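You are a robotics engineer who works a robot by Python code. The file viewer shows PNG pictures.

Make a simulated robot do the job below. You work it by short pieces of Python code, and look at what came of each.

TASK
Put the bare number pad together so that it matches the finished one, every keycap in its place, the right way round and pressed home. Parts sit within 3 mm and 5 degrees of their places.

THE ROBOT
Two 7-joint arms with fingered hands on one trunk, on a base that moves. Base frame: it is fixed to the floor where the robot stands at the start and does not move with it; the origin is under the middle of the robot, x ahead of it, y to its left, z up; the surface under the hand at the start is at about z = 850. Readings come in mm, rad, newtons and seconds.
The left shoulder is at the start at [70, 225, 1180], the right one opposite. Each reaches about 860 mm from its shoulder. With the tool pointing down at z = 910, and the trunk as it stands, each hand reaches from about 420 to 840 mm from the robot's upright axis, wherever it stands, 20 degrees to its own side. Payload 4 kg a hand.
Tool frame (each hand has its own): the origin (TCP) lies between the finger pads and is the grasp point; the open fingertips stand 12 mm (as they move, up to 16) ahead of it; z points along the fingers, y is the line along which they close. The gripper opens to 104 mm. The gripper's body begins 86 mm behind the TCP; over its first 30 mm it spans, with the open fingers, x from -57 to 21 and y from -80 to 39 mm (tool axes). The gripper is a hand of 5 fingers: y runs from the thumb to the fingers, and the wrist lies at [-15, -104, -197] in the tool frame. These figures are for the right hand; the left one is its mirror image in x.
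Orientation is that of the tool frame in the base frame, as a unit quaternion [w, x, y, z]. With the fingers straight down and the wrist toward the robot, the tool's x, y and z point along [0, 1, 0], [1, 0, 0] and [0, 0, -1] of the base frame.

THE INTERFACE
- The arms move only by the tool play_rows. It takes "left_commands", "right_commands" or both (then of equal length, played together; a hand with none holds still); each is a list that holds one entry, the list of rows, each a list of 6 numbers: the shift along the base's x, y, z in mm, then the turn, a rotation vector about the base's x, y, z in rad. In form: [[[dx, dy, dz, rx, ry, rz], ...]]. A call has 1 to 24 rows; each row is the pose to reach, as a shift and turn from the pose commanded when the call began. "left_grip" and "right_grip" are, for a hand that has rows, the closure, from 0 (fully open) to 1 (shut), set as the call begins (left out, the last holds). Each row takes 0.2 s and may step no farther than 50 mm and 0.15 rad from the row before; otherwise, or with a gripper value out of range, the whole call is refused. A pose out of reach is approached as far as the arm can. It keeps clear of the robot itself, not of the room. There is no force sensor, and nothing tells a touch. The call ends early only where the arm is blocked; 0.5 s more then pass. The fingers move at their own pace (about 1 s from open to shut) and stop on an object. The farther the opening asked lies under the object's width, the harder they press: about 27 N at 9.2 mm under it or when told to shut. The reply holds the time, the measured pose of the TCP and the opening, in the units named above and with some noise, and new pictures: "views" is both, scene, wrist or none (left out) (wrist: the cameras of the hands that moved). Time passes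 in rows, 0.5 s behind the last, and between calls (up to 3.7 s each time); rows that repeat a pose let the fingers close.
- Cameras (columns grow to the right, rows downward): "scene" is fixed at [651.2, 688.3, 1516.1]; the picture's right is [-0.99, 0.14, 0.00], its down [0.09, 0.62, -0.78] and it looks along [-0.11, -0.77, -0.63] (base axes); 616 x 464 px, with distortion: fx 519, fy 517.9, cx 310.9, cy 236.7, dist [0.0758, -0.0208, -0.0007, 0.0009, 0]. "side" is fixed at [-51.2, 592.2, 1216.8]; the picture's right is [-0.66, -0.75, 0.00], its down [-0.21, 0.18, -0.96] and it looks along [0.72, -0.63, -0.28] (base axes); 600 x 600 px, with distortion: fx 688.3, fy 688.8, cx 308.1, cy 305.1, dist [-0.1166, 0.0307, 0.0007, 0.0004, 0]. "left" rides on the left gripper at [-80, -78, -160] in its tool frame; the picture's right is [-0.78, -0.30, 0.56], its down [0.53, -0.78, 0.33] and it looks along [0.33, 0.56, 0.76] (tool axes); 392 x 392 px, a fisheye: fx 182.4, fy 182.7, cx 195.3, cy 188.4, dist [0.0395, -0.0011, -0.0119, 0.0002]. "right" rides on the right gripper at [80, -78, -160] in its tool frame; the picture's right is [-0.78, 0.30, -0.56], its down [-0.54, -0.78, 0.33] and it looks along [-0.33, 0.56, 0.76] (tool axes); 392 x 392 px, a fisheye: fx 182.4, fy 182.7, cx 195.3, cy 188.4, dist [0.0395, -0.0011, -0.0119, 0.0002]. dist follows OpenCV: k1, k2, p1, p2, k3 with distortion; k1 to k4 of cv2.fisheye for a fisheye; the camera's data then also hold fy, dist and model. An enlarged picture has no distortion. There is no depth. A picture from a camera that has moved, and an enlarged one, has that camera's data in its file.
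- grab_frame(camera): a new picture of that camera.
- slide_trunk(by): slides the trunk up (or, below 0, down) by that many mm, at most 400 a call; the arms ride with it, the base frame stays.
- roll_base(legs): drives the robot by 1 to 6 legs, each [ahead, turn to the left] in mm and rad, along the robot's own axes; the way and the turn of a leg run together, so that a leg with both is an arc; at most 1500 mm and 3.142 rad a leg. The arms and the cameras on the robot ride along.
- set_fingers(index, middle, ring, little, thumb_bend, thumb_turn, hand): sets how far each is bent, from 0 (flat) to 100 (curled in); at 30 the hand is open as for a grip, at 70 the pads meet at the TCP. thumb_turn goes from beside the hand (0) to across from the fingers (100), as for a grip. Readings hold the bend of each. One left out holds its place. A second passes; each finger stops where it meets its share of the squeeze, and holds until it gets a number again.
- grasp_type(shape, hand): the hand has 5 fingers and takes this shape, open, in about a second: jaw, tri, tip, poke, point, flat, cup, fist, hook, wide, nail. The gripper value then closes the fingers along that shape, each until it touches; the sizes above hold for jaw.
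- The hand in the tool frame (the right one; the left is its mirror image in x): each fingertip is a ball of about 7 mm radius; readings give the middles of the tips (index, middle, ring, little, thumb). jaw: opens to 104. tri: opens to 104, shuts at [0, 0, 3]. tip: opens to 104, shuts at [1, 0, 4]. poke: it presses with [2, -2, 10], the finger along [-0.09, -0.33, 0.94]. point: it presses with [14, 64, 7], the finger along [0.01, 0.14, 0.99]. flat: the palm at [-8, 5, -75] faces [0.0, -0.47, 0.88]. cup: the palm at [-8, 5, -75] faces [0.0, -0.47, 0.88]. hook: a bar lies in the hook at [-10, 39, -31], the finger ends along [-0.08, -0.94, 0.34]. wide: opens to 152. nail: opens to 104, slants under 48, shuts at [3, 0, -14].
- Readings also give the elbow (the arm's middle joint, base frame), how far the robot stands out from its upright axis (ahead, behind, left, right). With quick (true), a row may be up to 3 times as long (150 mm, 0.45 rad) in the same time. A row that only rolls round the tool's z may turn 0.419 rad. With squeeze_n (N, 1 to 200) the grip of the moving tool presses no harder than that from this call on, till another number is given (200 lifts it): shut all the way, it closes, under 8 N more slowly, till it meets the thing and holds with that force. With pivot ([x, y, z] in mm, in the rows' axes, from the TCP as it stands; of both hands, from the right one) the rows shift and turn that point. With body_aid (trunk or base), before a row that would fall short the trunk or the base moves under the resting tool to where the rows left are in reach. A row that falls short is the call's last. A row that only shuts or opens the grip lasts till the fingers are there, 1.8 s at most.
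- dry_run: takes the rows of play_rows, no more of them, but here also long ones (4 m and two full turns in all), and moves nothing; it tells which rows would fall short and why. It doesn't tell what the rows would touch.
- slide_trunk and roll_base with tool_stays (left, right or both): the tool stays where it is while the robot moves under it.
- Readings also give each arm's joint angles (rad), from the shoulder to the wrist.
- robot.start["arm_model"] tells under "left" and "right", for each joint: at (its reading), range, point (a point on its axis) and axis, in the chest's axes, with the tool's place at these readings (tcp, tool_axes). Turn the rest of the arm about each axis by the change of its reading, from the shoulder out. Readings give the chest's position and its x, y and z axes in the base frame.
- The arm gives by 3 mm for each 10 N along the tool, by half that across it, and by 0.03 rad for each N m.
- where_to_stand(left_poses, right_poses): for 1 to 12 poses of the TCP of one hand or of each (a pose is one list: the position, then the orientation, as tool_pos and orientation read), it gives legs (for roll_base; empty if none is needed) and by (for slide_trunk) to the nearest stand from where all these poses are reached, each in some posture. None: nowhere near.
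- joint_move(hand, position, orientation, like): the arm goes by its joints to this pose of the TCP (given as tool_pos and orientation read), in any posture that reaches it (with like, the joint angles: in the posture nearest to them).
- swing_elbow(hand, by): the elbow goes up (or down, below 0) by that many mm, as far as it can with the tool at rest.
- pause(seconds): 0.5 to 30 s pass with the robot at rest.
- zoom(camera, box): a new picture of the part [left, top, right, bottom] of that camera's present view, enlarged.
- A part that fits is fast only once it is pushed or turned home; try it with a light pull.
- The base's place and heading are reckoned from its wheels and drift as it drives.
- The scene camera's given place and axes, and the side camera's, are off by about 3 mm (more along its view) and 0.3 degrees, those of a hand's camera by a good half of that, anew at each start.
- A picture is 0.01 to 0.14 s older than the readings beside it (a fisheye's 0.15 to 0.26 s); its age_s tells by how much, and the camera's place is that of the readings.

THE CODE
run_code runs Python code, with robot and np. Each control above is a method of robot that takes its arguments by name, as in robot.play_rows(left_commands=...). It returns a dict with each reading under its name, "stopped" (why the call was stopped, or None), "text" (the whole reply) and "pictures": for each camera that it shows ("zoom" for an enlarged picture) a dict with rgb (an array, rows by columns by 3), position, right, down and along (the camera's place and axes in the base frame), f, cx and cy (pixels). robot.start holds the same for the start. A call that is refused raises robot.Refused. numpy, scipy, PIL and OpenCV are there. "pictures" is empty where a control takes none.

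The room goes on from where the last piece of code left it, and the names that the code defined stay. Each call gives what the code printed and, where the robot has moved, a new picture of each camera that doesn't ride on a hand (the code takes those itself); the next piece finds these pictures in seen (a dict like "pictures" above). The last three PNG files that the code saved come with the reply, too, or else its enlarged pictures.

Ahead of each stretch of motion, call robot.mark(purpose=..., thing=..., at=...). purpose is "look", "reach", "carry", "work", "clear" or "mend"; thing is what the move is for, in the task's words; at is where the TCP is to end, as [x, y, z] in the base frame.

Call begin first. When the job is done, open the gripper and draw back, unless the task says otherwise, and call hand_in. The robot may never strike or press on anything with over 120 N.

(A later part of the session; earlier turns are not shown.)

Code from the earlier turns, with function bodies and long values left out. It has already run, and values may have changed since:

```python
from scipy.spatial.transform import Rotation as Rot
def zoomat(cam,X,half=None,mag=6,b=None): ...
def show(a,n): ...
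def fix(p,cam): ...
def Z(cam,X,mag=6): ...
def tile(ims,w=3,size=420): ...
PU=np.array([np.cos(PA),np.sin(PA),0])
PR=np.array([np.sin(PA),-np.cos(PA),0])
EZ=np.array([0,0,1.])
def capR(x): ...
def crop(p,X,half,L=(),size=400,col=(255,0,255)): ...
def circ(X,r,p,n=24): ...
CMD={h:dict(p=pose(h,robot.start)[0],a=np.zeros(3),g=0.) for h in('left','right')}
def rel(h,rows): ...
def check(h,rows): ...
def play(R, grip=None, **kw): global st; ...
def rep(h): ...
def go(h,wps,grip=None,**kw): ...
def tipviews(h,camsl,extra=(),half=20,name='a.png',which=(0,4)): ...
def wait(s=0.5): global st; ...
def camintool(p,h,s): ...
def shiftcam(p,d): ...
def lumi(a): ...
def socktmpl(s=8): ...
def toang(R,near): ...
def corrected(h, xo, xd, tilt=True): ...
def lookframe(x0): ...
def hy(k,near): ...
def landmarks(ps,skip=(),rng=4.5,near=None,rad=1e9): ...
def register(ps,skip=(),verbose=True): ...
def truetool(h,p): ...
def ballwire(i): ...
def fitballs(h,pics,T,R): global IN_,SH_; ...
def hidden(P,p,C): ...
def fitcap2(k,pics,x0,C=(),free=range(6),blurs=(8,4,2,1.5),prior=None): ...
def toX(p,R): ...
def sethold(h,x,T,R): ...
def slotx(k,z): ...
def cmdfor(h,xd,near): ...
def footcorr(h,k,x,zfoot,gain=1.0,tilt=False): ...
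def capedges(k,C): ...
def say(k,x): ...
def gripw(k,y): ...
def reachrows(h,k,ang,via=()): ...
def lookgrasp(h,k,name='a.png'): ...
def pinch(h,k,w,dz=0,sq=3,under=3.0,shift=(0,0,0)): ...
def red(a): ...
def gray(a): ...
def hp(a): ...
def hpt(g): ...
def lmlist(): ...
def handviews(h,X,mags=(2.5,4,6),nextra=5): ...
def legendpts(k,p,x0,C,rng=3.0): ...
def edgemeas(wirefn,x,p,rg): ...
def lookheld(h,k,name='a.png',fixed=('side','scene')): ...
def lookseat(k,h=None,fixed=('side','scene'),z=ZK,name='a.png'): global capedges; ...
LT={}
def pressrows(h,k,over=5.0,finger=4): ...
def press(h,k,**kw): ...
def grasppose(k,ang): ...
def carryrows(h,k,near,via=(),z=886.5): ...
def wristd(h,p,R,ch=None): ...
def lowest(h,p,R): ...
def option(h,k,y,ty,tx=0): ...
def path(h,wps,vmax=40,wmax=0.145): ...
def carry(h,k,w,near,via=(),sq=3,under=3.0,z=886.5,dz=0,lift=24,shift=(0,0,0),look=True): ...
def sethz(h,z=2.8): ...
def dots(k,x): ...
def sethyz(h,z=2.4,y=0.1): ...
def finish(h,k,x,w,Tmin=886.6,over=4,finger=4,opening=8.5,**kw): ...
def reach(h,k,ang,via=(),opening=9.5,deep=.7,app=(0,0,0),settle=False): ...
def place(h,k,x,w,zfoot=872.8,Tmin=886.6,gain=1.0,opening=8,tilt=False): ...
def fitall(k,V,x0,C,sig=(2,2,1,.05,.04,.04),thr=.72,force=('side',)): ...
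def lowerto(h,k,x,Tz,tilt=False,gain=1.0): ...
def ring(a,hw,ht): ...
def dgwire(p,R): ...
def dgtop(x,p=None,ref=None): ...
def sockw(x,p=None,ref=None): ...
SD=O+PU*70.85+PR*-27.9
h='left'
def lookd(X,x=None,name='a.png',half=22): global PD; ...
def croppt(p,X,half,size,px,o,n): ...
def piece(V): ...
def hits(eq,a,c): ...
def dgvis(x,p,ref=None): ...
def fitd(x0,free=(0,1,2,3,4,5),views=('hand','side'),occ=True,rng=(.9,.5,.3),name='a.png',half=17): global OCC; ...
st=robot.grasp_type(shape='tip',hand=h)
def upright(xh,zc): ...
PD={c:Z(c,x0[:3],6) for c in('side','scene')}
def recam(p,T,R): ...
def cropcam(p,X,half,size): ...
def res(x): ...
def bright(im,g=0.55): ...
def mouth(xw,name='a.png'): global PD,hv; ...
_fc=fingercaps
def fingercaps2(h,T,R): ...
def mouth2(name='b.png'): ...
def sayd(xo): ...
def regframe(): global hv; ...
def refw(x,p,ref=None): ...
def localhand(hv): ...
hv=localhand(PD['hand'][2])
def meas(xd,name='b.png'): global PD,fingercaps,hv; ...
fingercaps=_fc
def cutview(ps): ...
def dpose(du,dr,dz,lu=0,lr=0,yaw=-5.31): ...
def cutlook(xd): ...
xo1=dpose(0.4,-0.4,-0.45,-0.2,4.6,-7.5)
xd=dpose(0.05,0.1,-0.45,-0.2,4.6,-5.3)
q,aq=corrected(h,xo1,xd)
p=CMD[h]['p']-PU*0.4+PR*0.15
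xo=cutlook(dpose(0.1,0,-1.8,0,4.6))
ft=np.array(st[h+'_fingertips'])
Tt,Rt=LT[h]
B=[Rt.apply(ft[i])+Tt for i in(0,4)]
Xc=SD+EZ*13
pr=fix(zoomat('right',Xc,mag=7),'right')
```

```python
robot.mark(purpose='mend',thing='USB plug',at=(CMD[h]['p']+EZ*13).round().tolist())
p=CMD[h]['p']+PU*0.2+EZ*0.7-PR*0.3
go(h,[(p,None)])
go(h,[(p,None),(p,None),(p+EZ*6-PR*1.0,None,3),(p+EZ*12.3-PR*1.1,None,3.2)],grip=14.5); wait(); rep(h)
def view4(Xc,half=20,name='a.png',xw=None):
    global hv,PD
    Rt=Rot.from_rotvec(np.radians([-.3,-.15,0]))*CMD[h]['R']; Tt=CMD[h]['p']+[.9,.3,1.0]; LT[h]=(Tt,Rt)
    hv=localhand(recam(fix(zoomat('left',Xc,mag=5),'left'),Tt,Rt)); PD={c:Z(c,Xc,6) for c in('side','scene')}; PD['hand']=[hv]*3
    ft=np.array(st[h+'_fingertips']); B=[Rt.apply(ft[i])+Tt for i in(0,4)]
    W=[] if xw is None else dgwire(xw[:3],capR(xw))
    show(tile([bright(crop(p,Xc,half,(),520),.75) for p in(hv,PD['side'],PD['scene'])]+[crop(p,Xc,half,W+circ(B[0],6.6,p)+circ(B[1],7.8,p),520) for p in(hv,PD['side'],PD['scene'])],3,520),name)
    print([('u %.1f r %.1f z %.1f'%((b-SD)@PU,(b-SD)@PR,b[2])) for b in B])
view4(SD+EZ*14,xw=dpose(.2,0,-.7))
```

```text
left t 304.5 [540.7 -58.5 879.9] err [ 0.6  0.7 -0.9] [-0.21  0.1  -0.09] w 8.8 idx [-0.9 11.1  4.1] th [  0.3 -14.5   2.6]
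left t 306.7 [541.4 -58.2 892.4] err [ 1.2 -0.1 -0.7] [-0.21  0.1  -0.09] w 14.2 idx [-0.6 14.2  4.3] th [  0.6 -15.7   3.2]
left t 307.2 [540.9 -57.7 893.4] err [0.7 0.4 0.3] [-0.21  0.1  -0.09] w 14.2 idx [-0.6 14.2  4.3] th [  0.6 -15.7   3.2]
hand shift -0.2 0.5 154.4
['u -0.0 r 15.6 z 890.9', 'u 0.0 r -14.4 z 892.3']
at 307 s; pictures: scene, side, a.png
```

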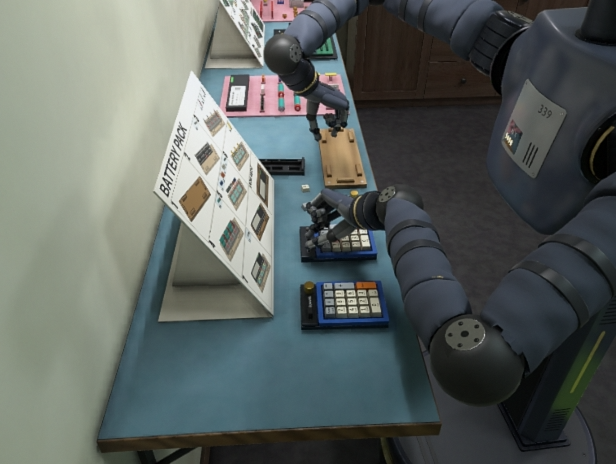

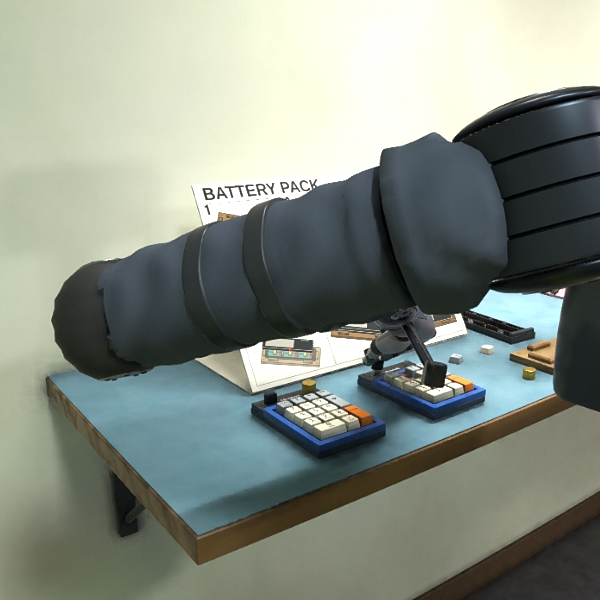

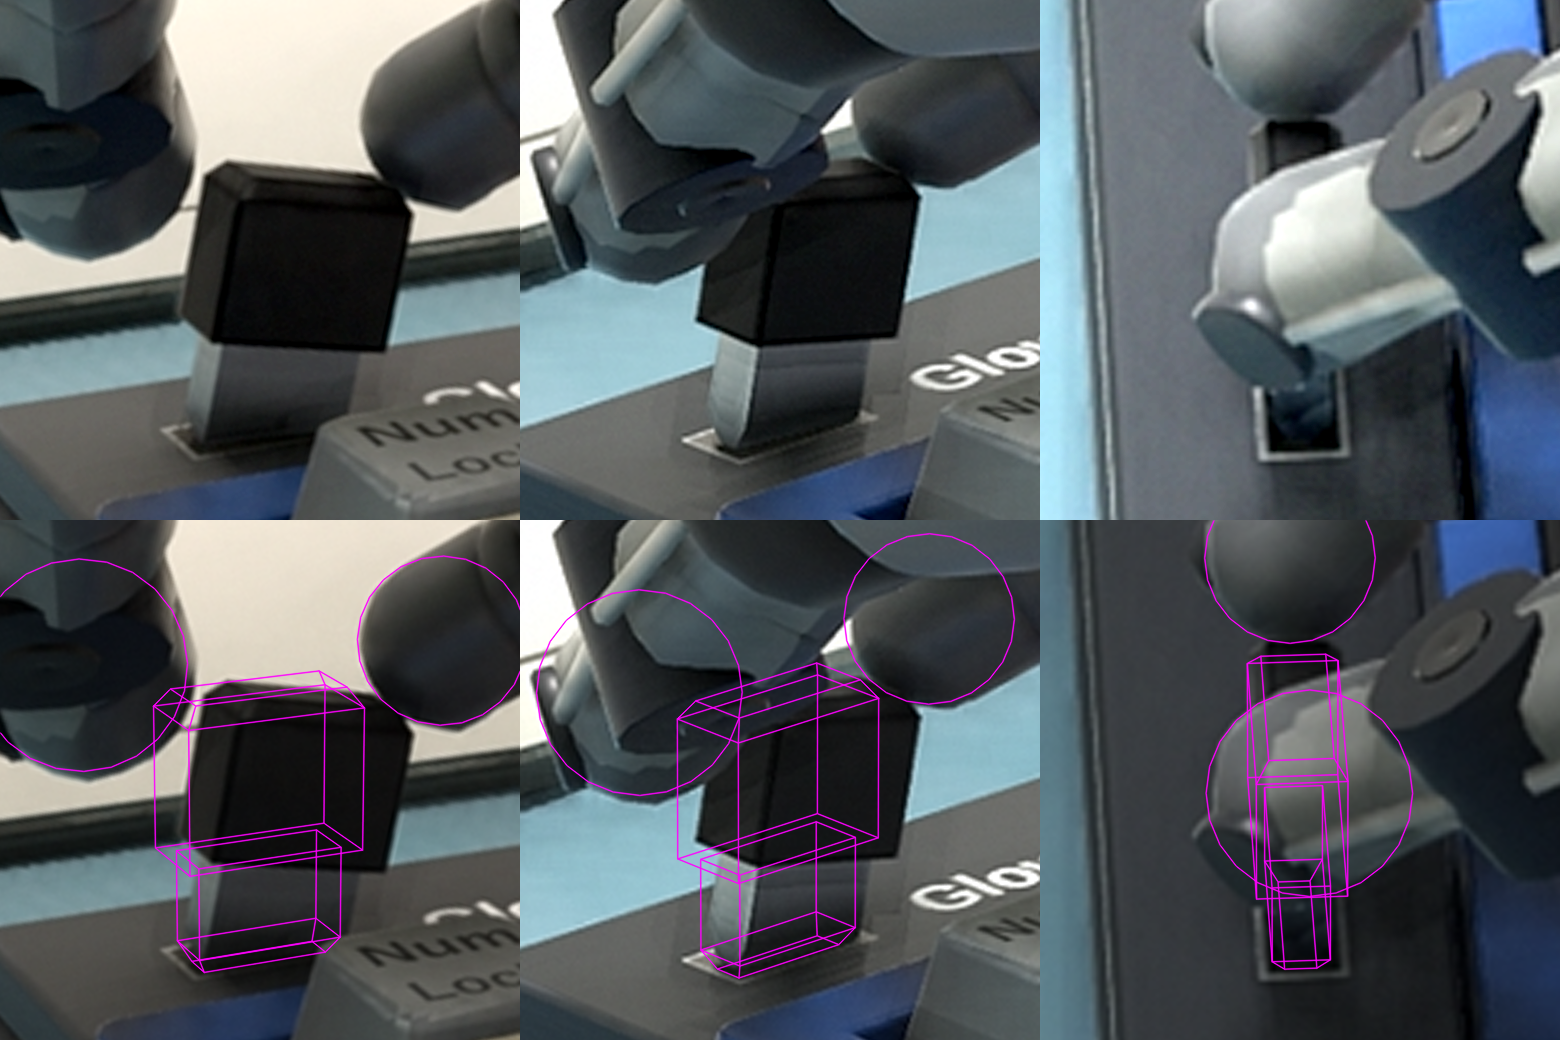

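```python
p=CMD[h]['p']-PR*1.4+EZ*0.4
go(h,[(p,None)],grip=5,squeeze_n=3); wait(); rep(h)
view4(SD+EZ*14,xw=dpose(.2,0,-.9))
show(np.vstack(cutview([[Z('side',SD,8) for i in range(3)],hv])),'b.png')
```

```text
left t 307.9 [540.8 -57.3 894.9] err [ 0.5 -0.6  1.4] [-0.27  0.1  -0.24] w 11.5 idx [-1.6 10.4  2.5] th [  0.3 -12.    2.4]
left t 308.4 [540.8 -57.2 895.1] err [ 0.5 -0.5  1.6] [-0.21 -0.   -0.09] w 8.6 idx [-1.8  7.3  3. ] th [-0.1 -9.2  1.5]
hand shift -0.4 -0.4 74.1
['u -1.8 r 7.3 z 891.2', 'u -1.7 r -9.3 z 893.4']
at 308 s; pictures: scene, side, a.png, b.png
```

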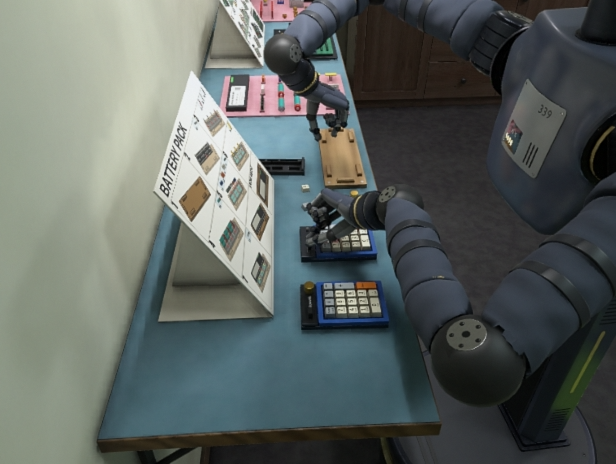

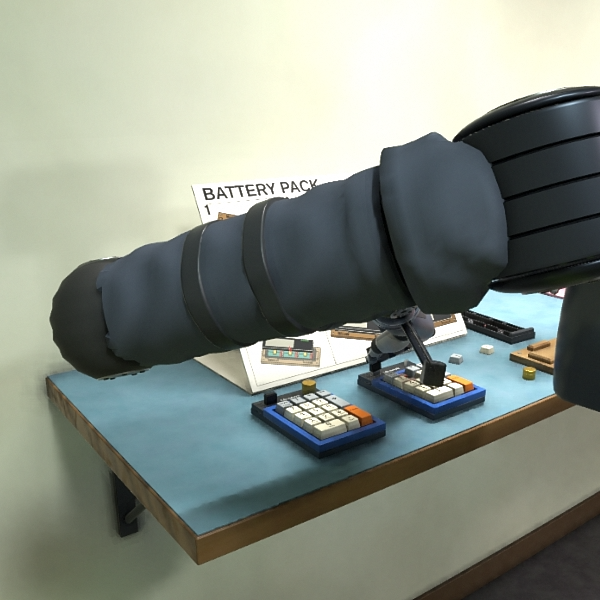

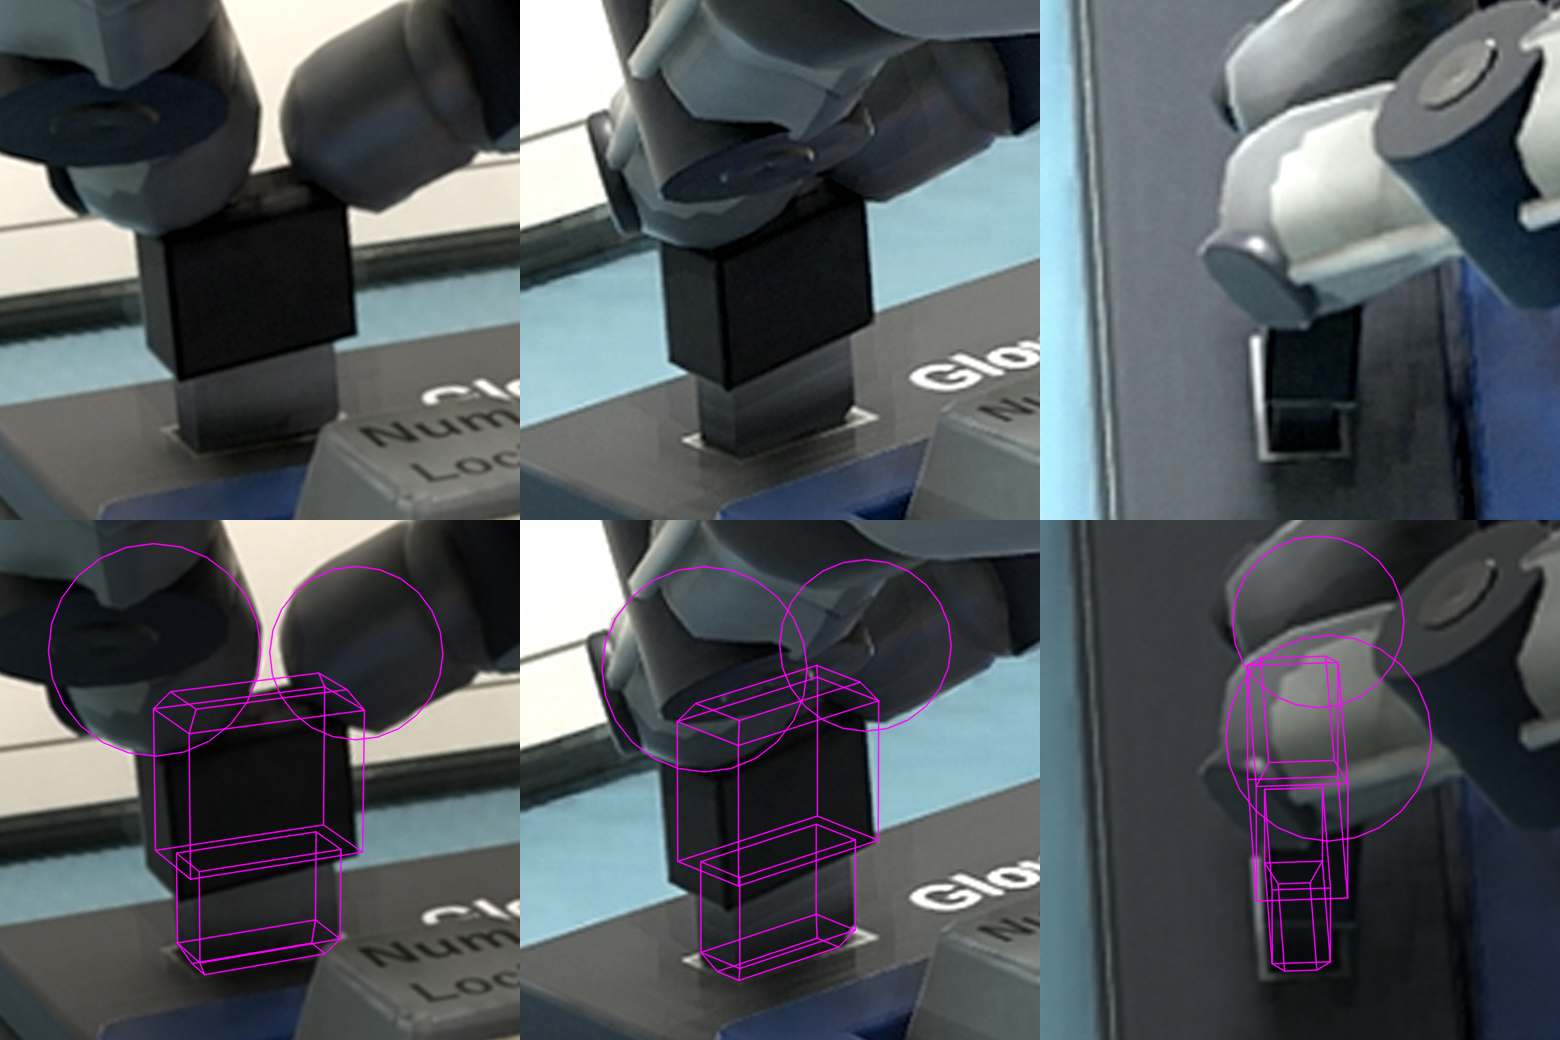

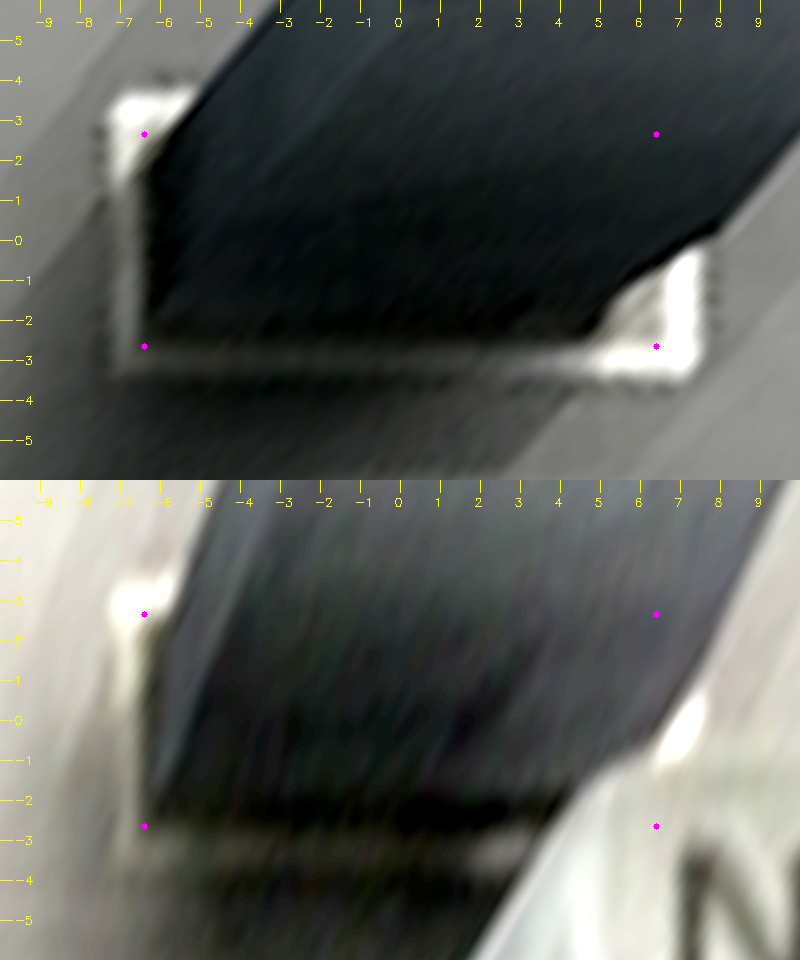

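```python
def fit3(x0,name='b.png'):
    global fingercaps
    fingercaps=fingercaps2
    try:
        x=fitd(x0,views=('hand','side','scene'),rng=(.9,.5,.3),half=15,name=name); sayd(x)
    finally: fingercaps=_fc
    return x
_dv=dgvis
def dgvis(x,p,ref=None):
    r_=x if ref is None else ref; A=_dv(r_,p,r_); Bq=_dv(x,p,r_)
    return [s for s,a in zip(Bq,A) if min(a[0][2],a[1][2])>867.3]
xo=fit3(dpose(0,0,-1.4,-3,-5))
robot.mark(purpose='work',thing='USB plug',at=(CMD[h]['p']-EZ*10).round().tolist())
top=xo[:3]+capR(xo).apply([0,0,6.5])-SD; print(top@PU,top@PR)
p=CMD[h]['p']-PU*(top@PU-0.2)-PR*(top@PR)
assert np.linalg.norm(p-CMD[h]['p'])<3.5
go(h,[(p,None,1.2),(p-EZ*2+PU*.4,None,1)]); wait()
view4(SD+EZ*14,xw=dpose(.2,0,-1.5)); xo=fit3(dpose(0,0,-1.8))
```

```text
plug u 70.01 r -29.78 z 881.59 ang [-7.  -7.3 -2.8] 87 0.1
body u 70.01 r -29.78 z 881.59 yaw -7.0 lean u -3.4 r -7.0 tip du 0.08 dr 0.00 dz -1.27
-1.2291149848083518 -2.667185935441699
left t 309.8 [541.3 -58.5 892.2] err [-0.6  1.   0.7] [-0.17 -0.01 -0.2 ] w 5.3 idx [-2.5  7.4  2.8] th [ 1.  -8.   2.5]
hand shift -0.5 -0.7 72.6
['u 0.6 r 9.1 z 890.7', 'u 1.4 r -6.7 z 891.5']
plug u 71.69 r -28.30 z 880.70 ang [-9.9 -2.5  3. ] 85 0.09
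body u 71.69 r -28.30 z 880.70 yaw -9.9 lean u 2.7 r -2.8 tip du 0.10 dr 0.35 dz -2.26
at 310 s; pictures: scene, side, a.png, b.png
```

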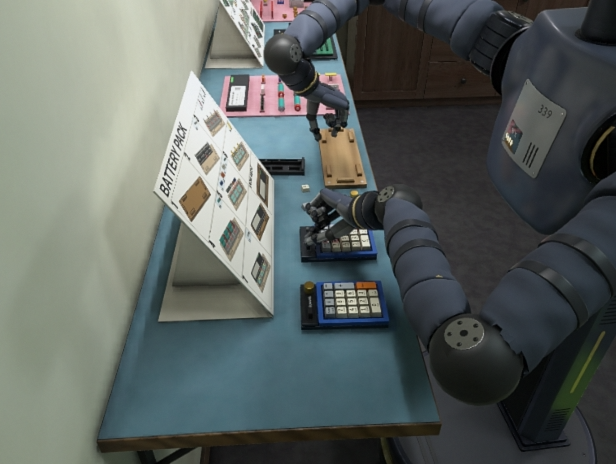

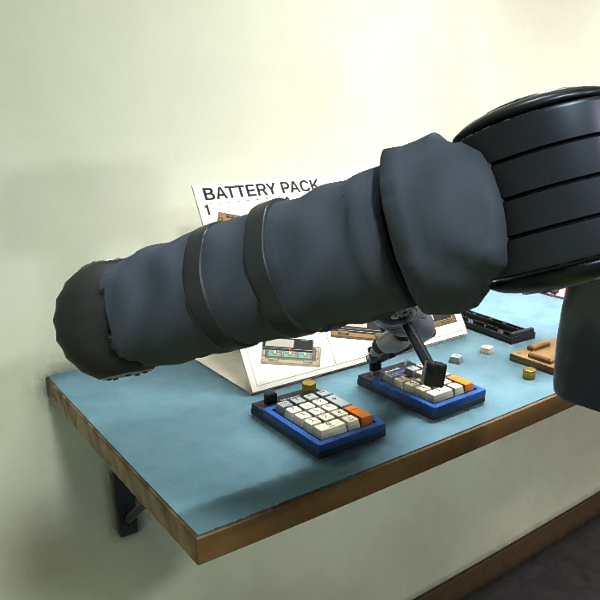

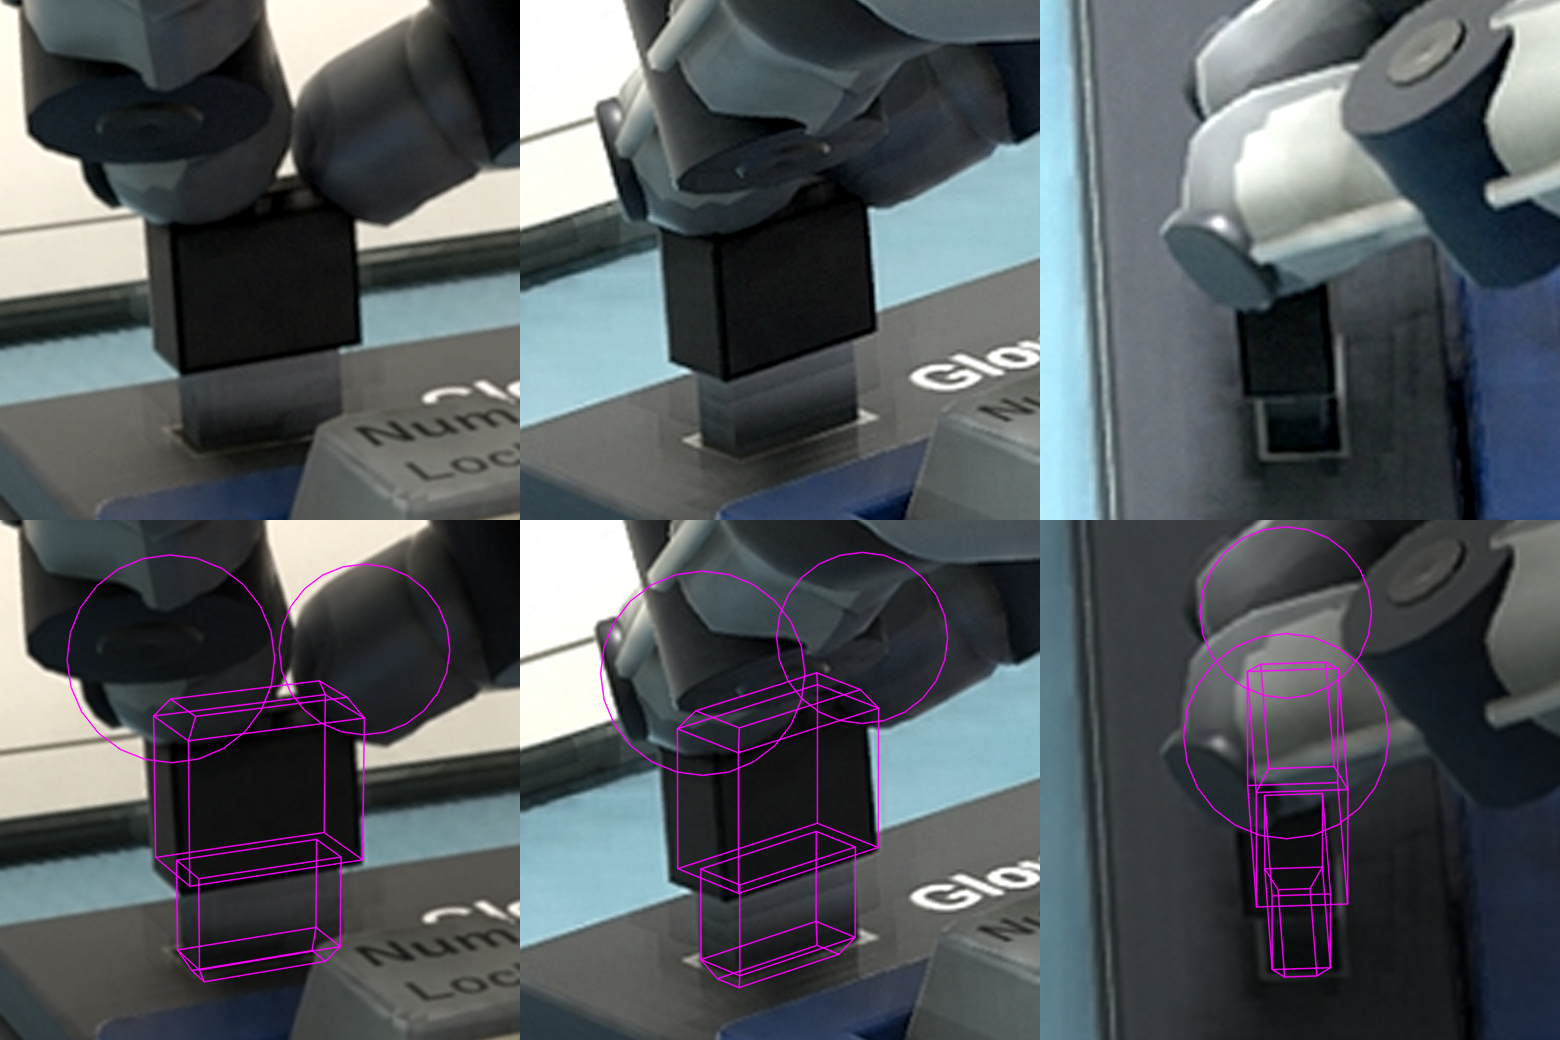

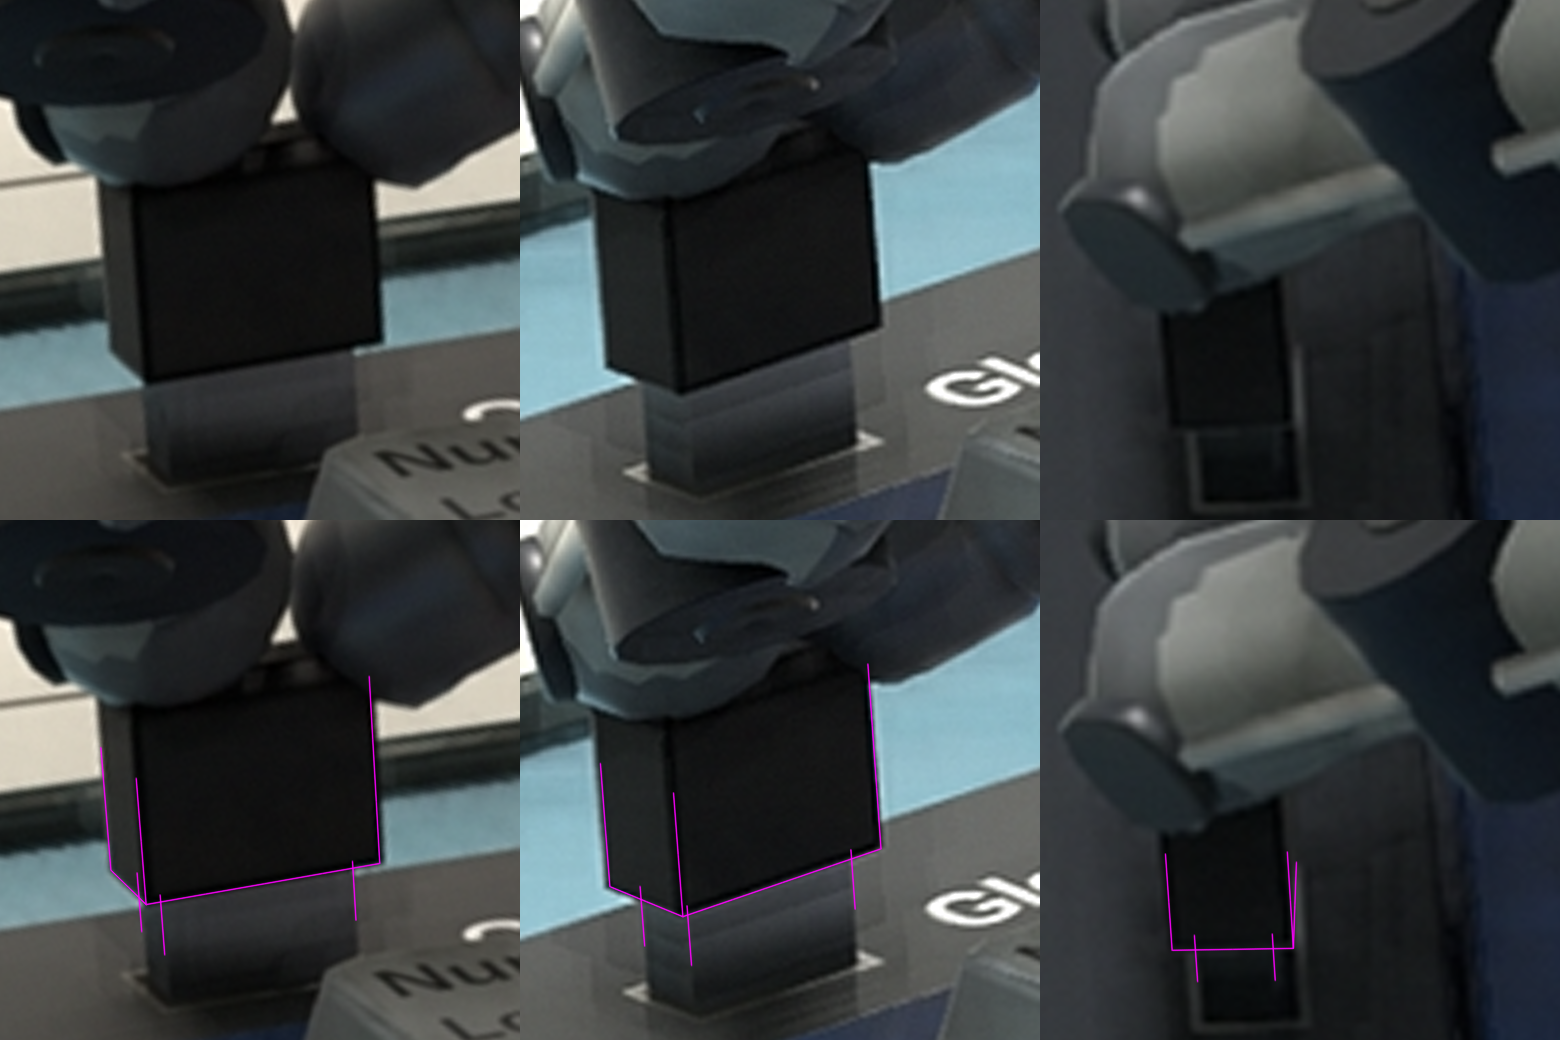

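```python
p=CMD[h]['p']-PU*0.7+PR*0.7; a=CMD[h]['a']+[2.5,0,0]
go(h,[(p-EZ*.5,a),(p-EZ*3.5+PU*.2,a,1)]); wait()
view4(SD+EZ*12,xw=dpose(.1,0,-4)); xo=fit3(dpose(0,0,-4))
```

```text
left t 311.8 [541.7 -60.7 889.5] err [ 0.4 -0.5  1.5] [-0.14 -0.37 -0.18] w 3.3 idx [-1.2  7.5  3.7] th [ 2.9 -9.7  3.6]
hand shift -2.3 2.3 62.2
['u 0.6 r 10.9 z 885.9', 'u 2.8 r -6.6 z 888.6']
plug u 71.31 r -27.98 z 878.40 ang [-7.1  1.7 -0.6] 64 0.12
body u 71.31 r -27.98 z 878.40 yaw -7.1 lean u -0.4 r 1.7 tip du 0.58 dr -0.54 dz -4.59
at 312 s; pictures: scene, side, a.png, b.png
```

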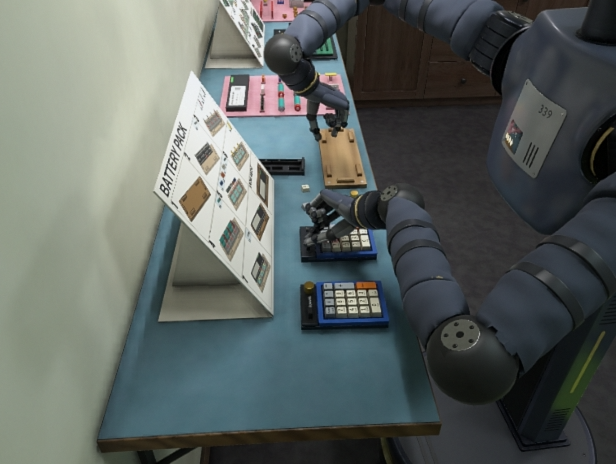

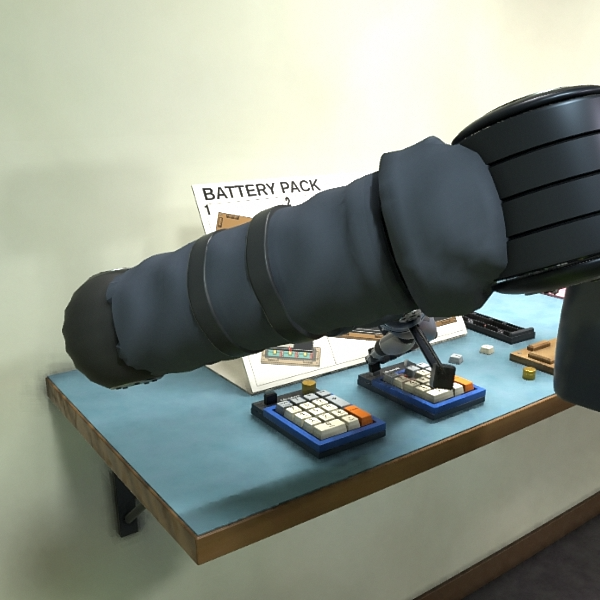

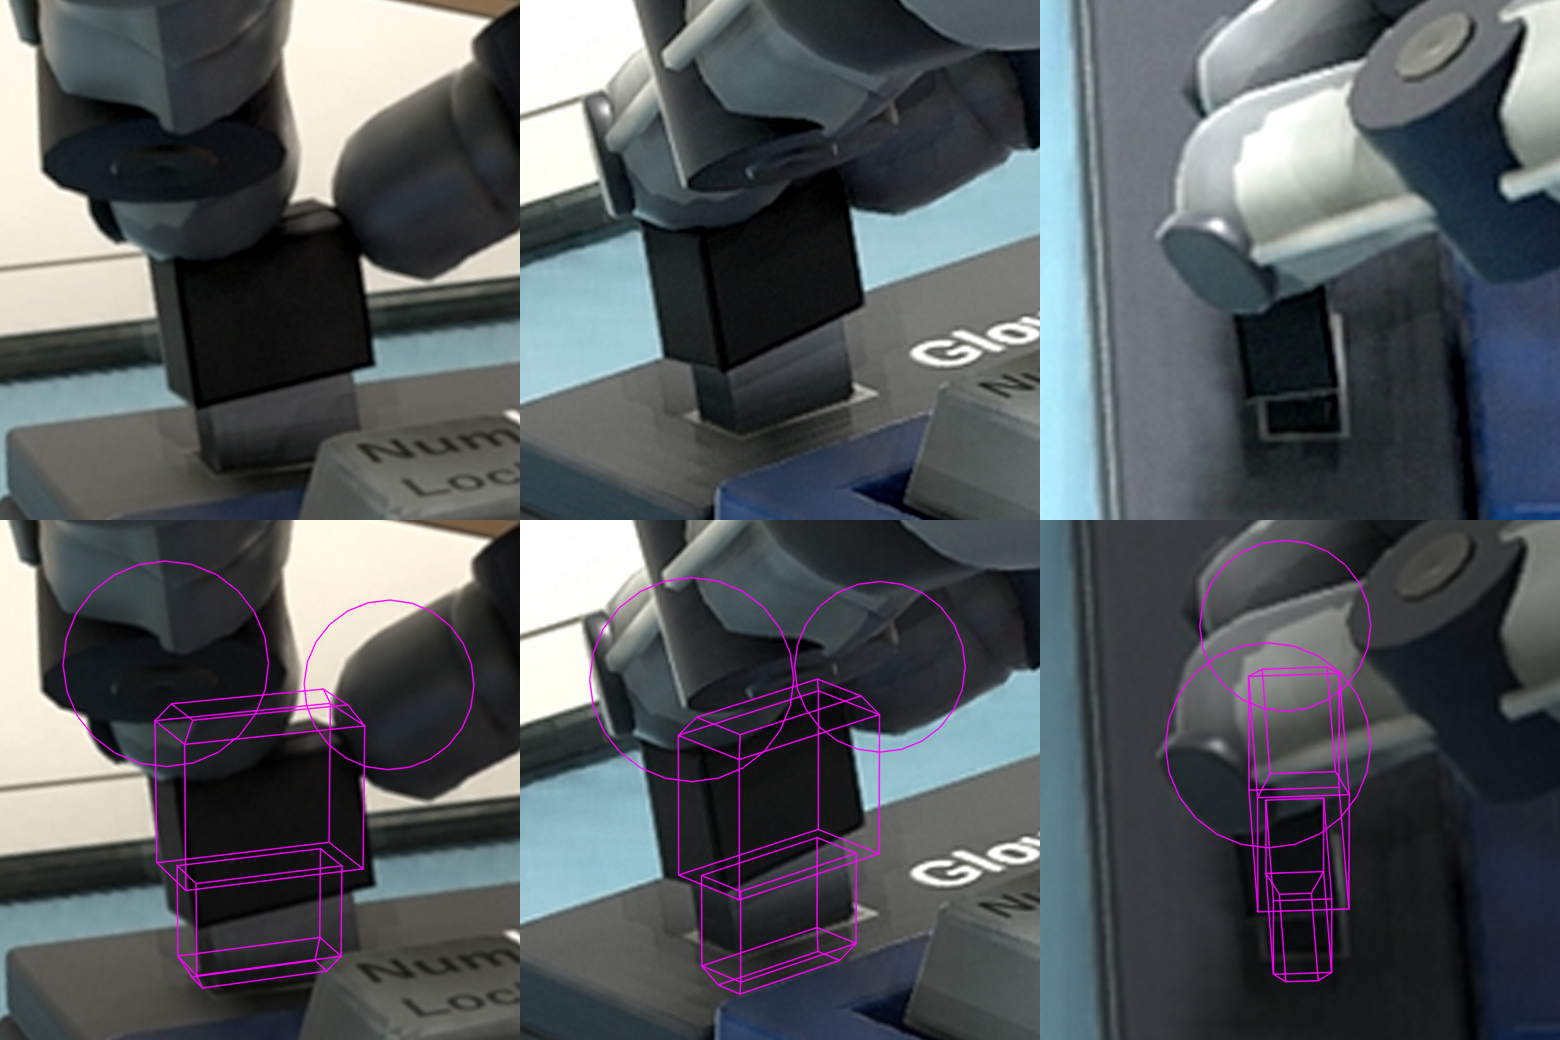

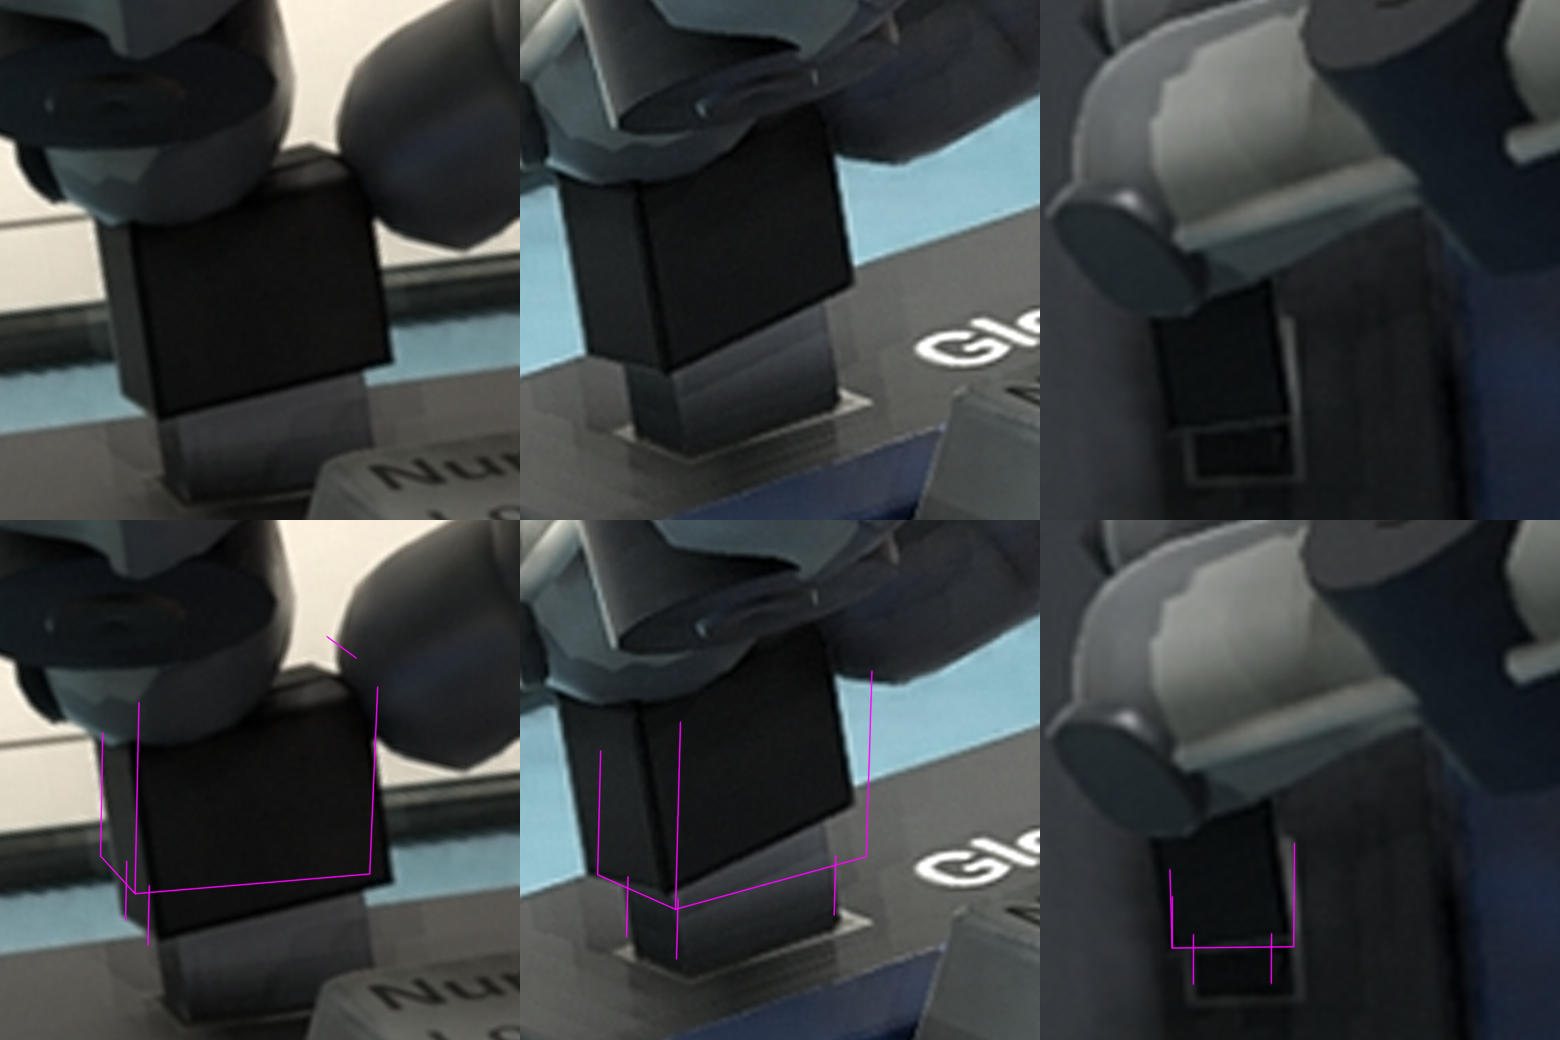

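```python
fingercaps=fingercaps2
for x0 in(dpose(0,.6,-2.4,5,-7),dpose(0,.4,-2.8,4,-8,-4)):
    xo=fitd(x0,views=('side','scene'),rng=(.8,.5,.3),half=15,name='b.png'); sayd(xo)
fingercaps=_fc
rep(h); print(st['left_bend'])
```

```text
plug u 72.34 r -29.61 z 879.98 ang [-7.3 -7.   6.6] 48 0.08
body u 72.34 r -29.61 z 879.98 yaw -7.3 lean u 5.9 r -7.6 tip du -0.11 dr 0.34 dz -2.80
plug u 72.32 r -29.62 z 879.99 ang [-7.5 -7.1  6.6] 48 0.09
body u 72.32 r -29.62 z 879.99 yaw -7.5 lean u 5.9 r -7.6 tip du -0.12 dr 0.35 dz -2.79
left t 312.3 [541.6 -60.6 889.2] err [ 0.3 -0.4  1.2] [-0.14 -0.37 -0.18] w 4.2 idx [-1.2  7.7  3.4] th [ 2.9 -9.7  3.6]
[69.0, 94.0, 96.0, 97.0, 68.0, 100.0]
at 312 s; pictures: b.png
```

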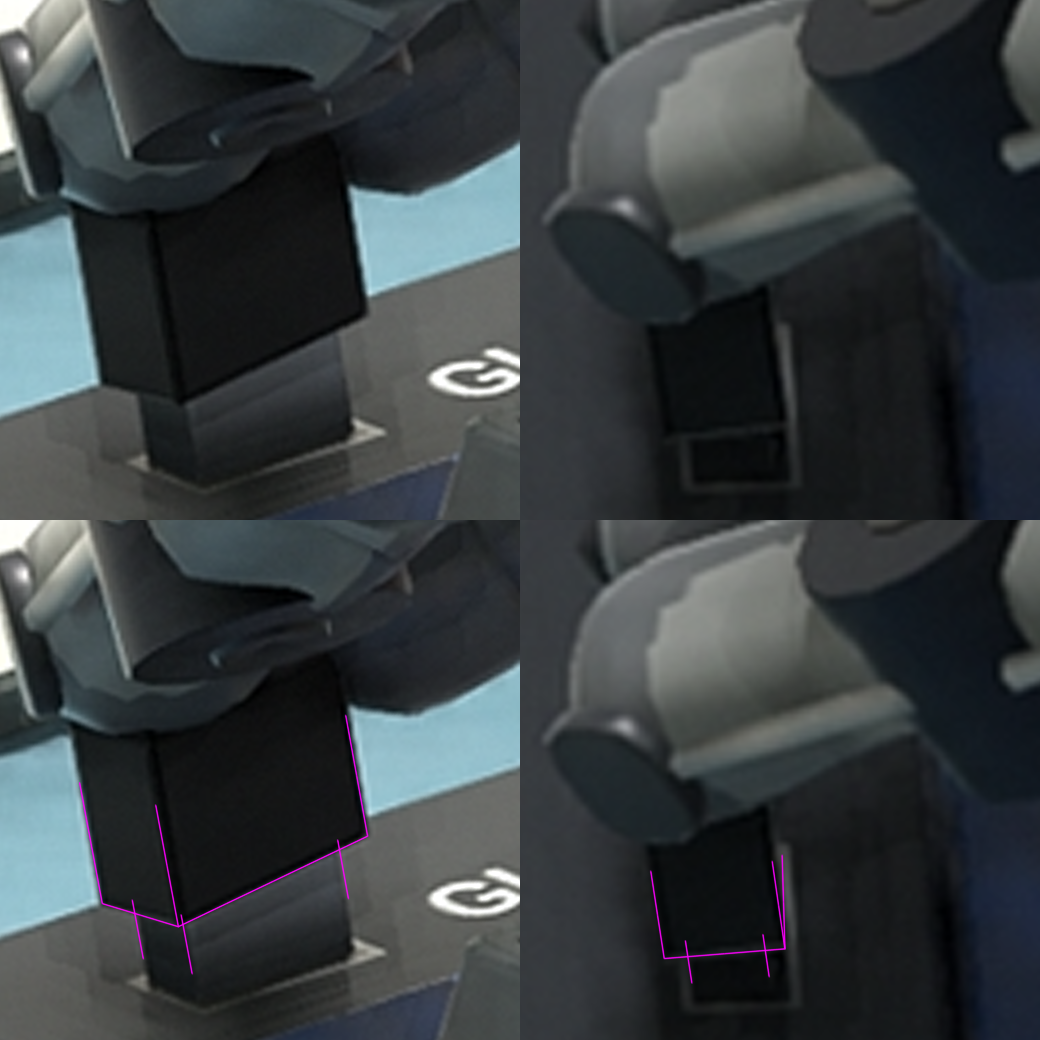

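```python
p=CMD[h]['p']
go(h,[(p-PU*1.6+PR*1.5+EZ*1,None,1.3),(p-PU*1.8+PR*1.5+EZ*5.5,None,1.5)]); wait()
def fit2(x0s,name='b.png',half=15):
    global fingercaps,PD
    PD={c:Z(c,SD+EZ*11,7) for c in('side','scene')}; LT[h]=(CMD[h]['p']+[.9,.3,1.0],CMD[h]['R']); fingercaps=fingercaps2; out=[]
    try:
        for x0 in x0s:
            x=fitd(x0,views=('side','scene'),rng=(1.0,.5,.3),half=half,name=name); sayd(x); out.append(x)
    finally: fingercaps=_fc
    return out[-1]
view4(SD+EZ*13,xw=dpose(0,0,-2.7))
```

```text
left t 314.0 [540.3 -60.3 893.4] err [ 0.9  1.2 -0.1] [-0.18  0.04 -0.08] w 4.8 idx [-1.8  9.8  5. ] th [ -0.2 -11.    2.7]
hand shift -0.6 -0.1 70.6
['u -0.4 r 14.5 z 889.9', 'u -1.9 r -6.3 z 892.4']
at 315 s; pictures: scene, side, a.png
```

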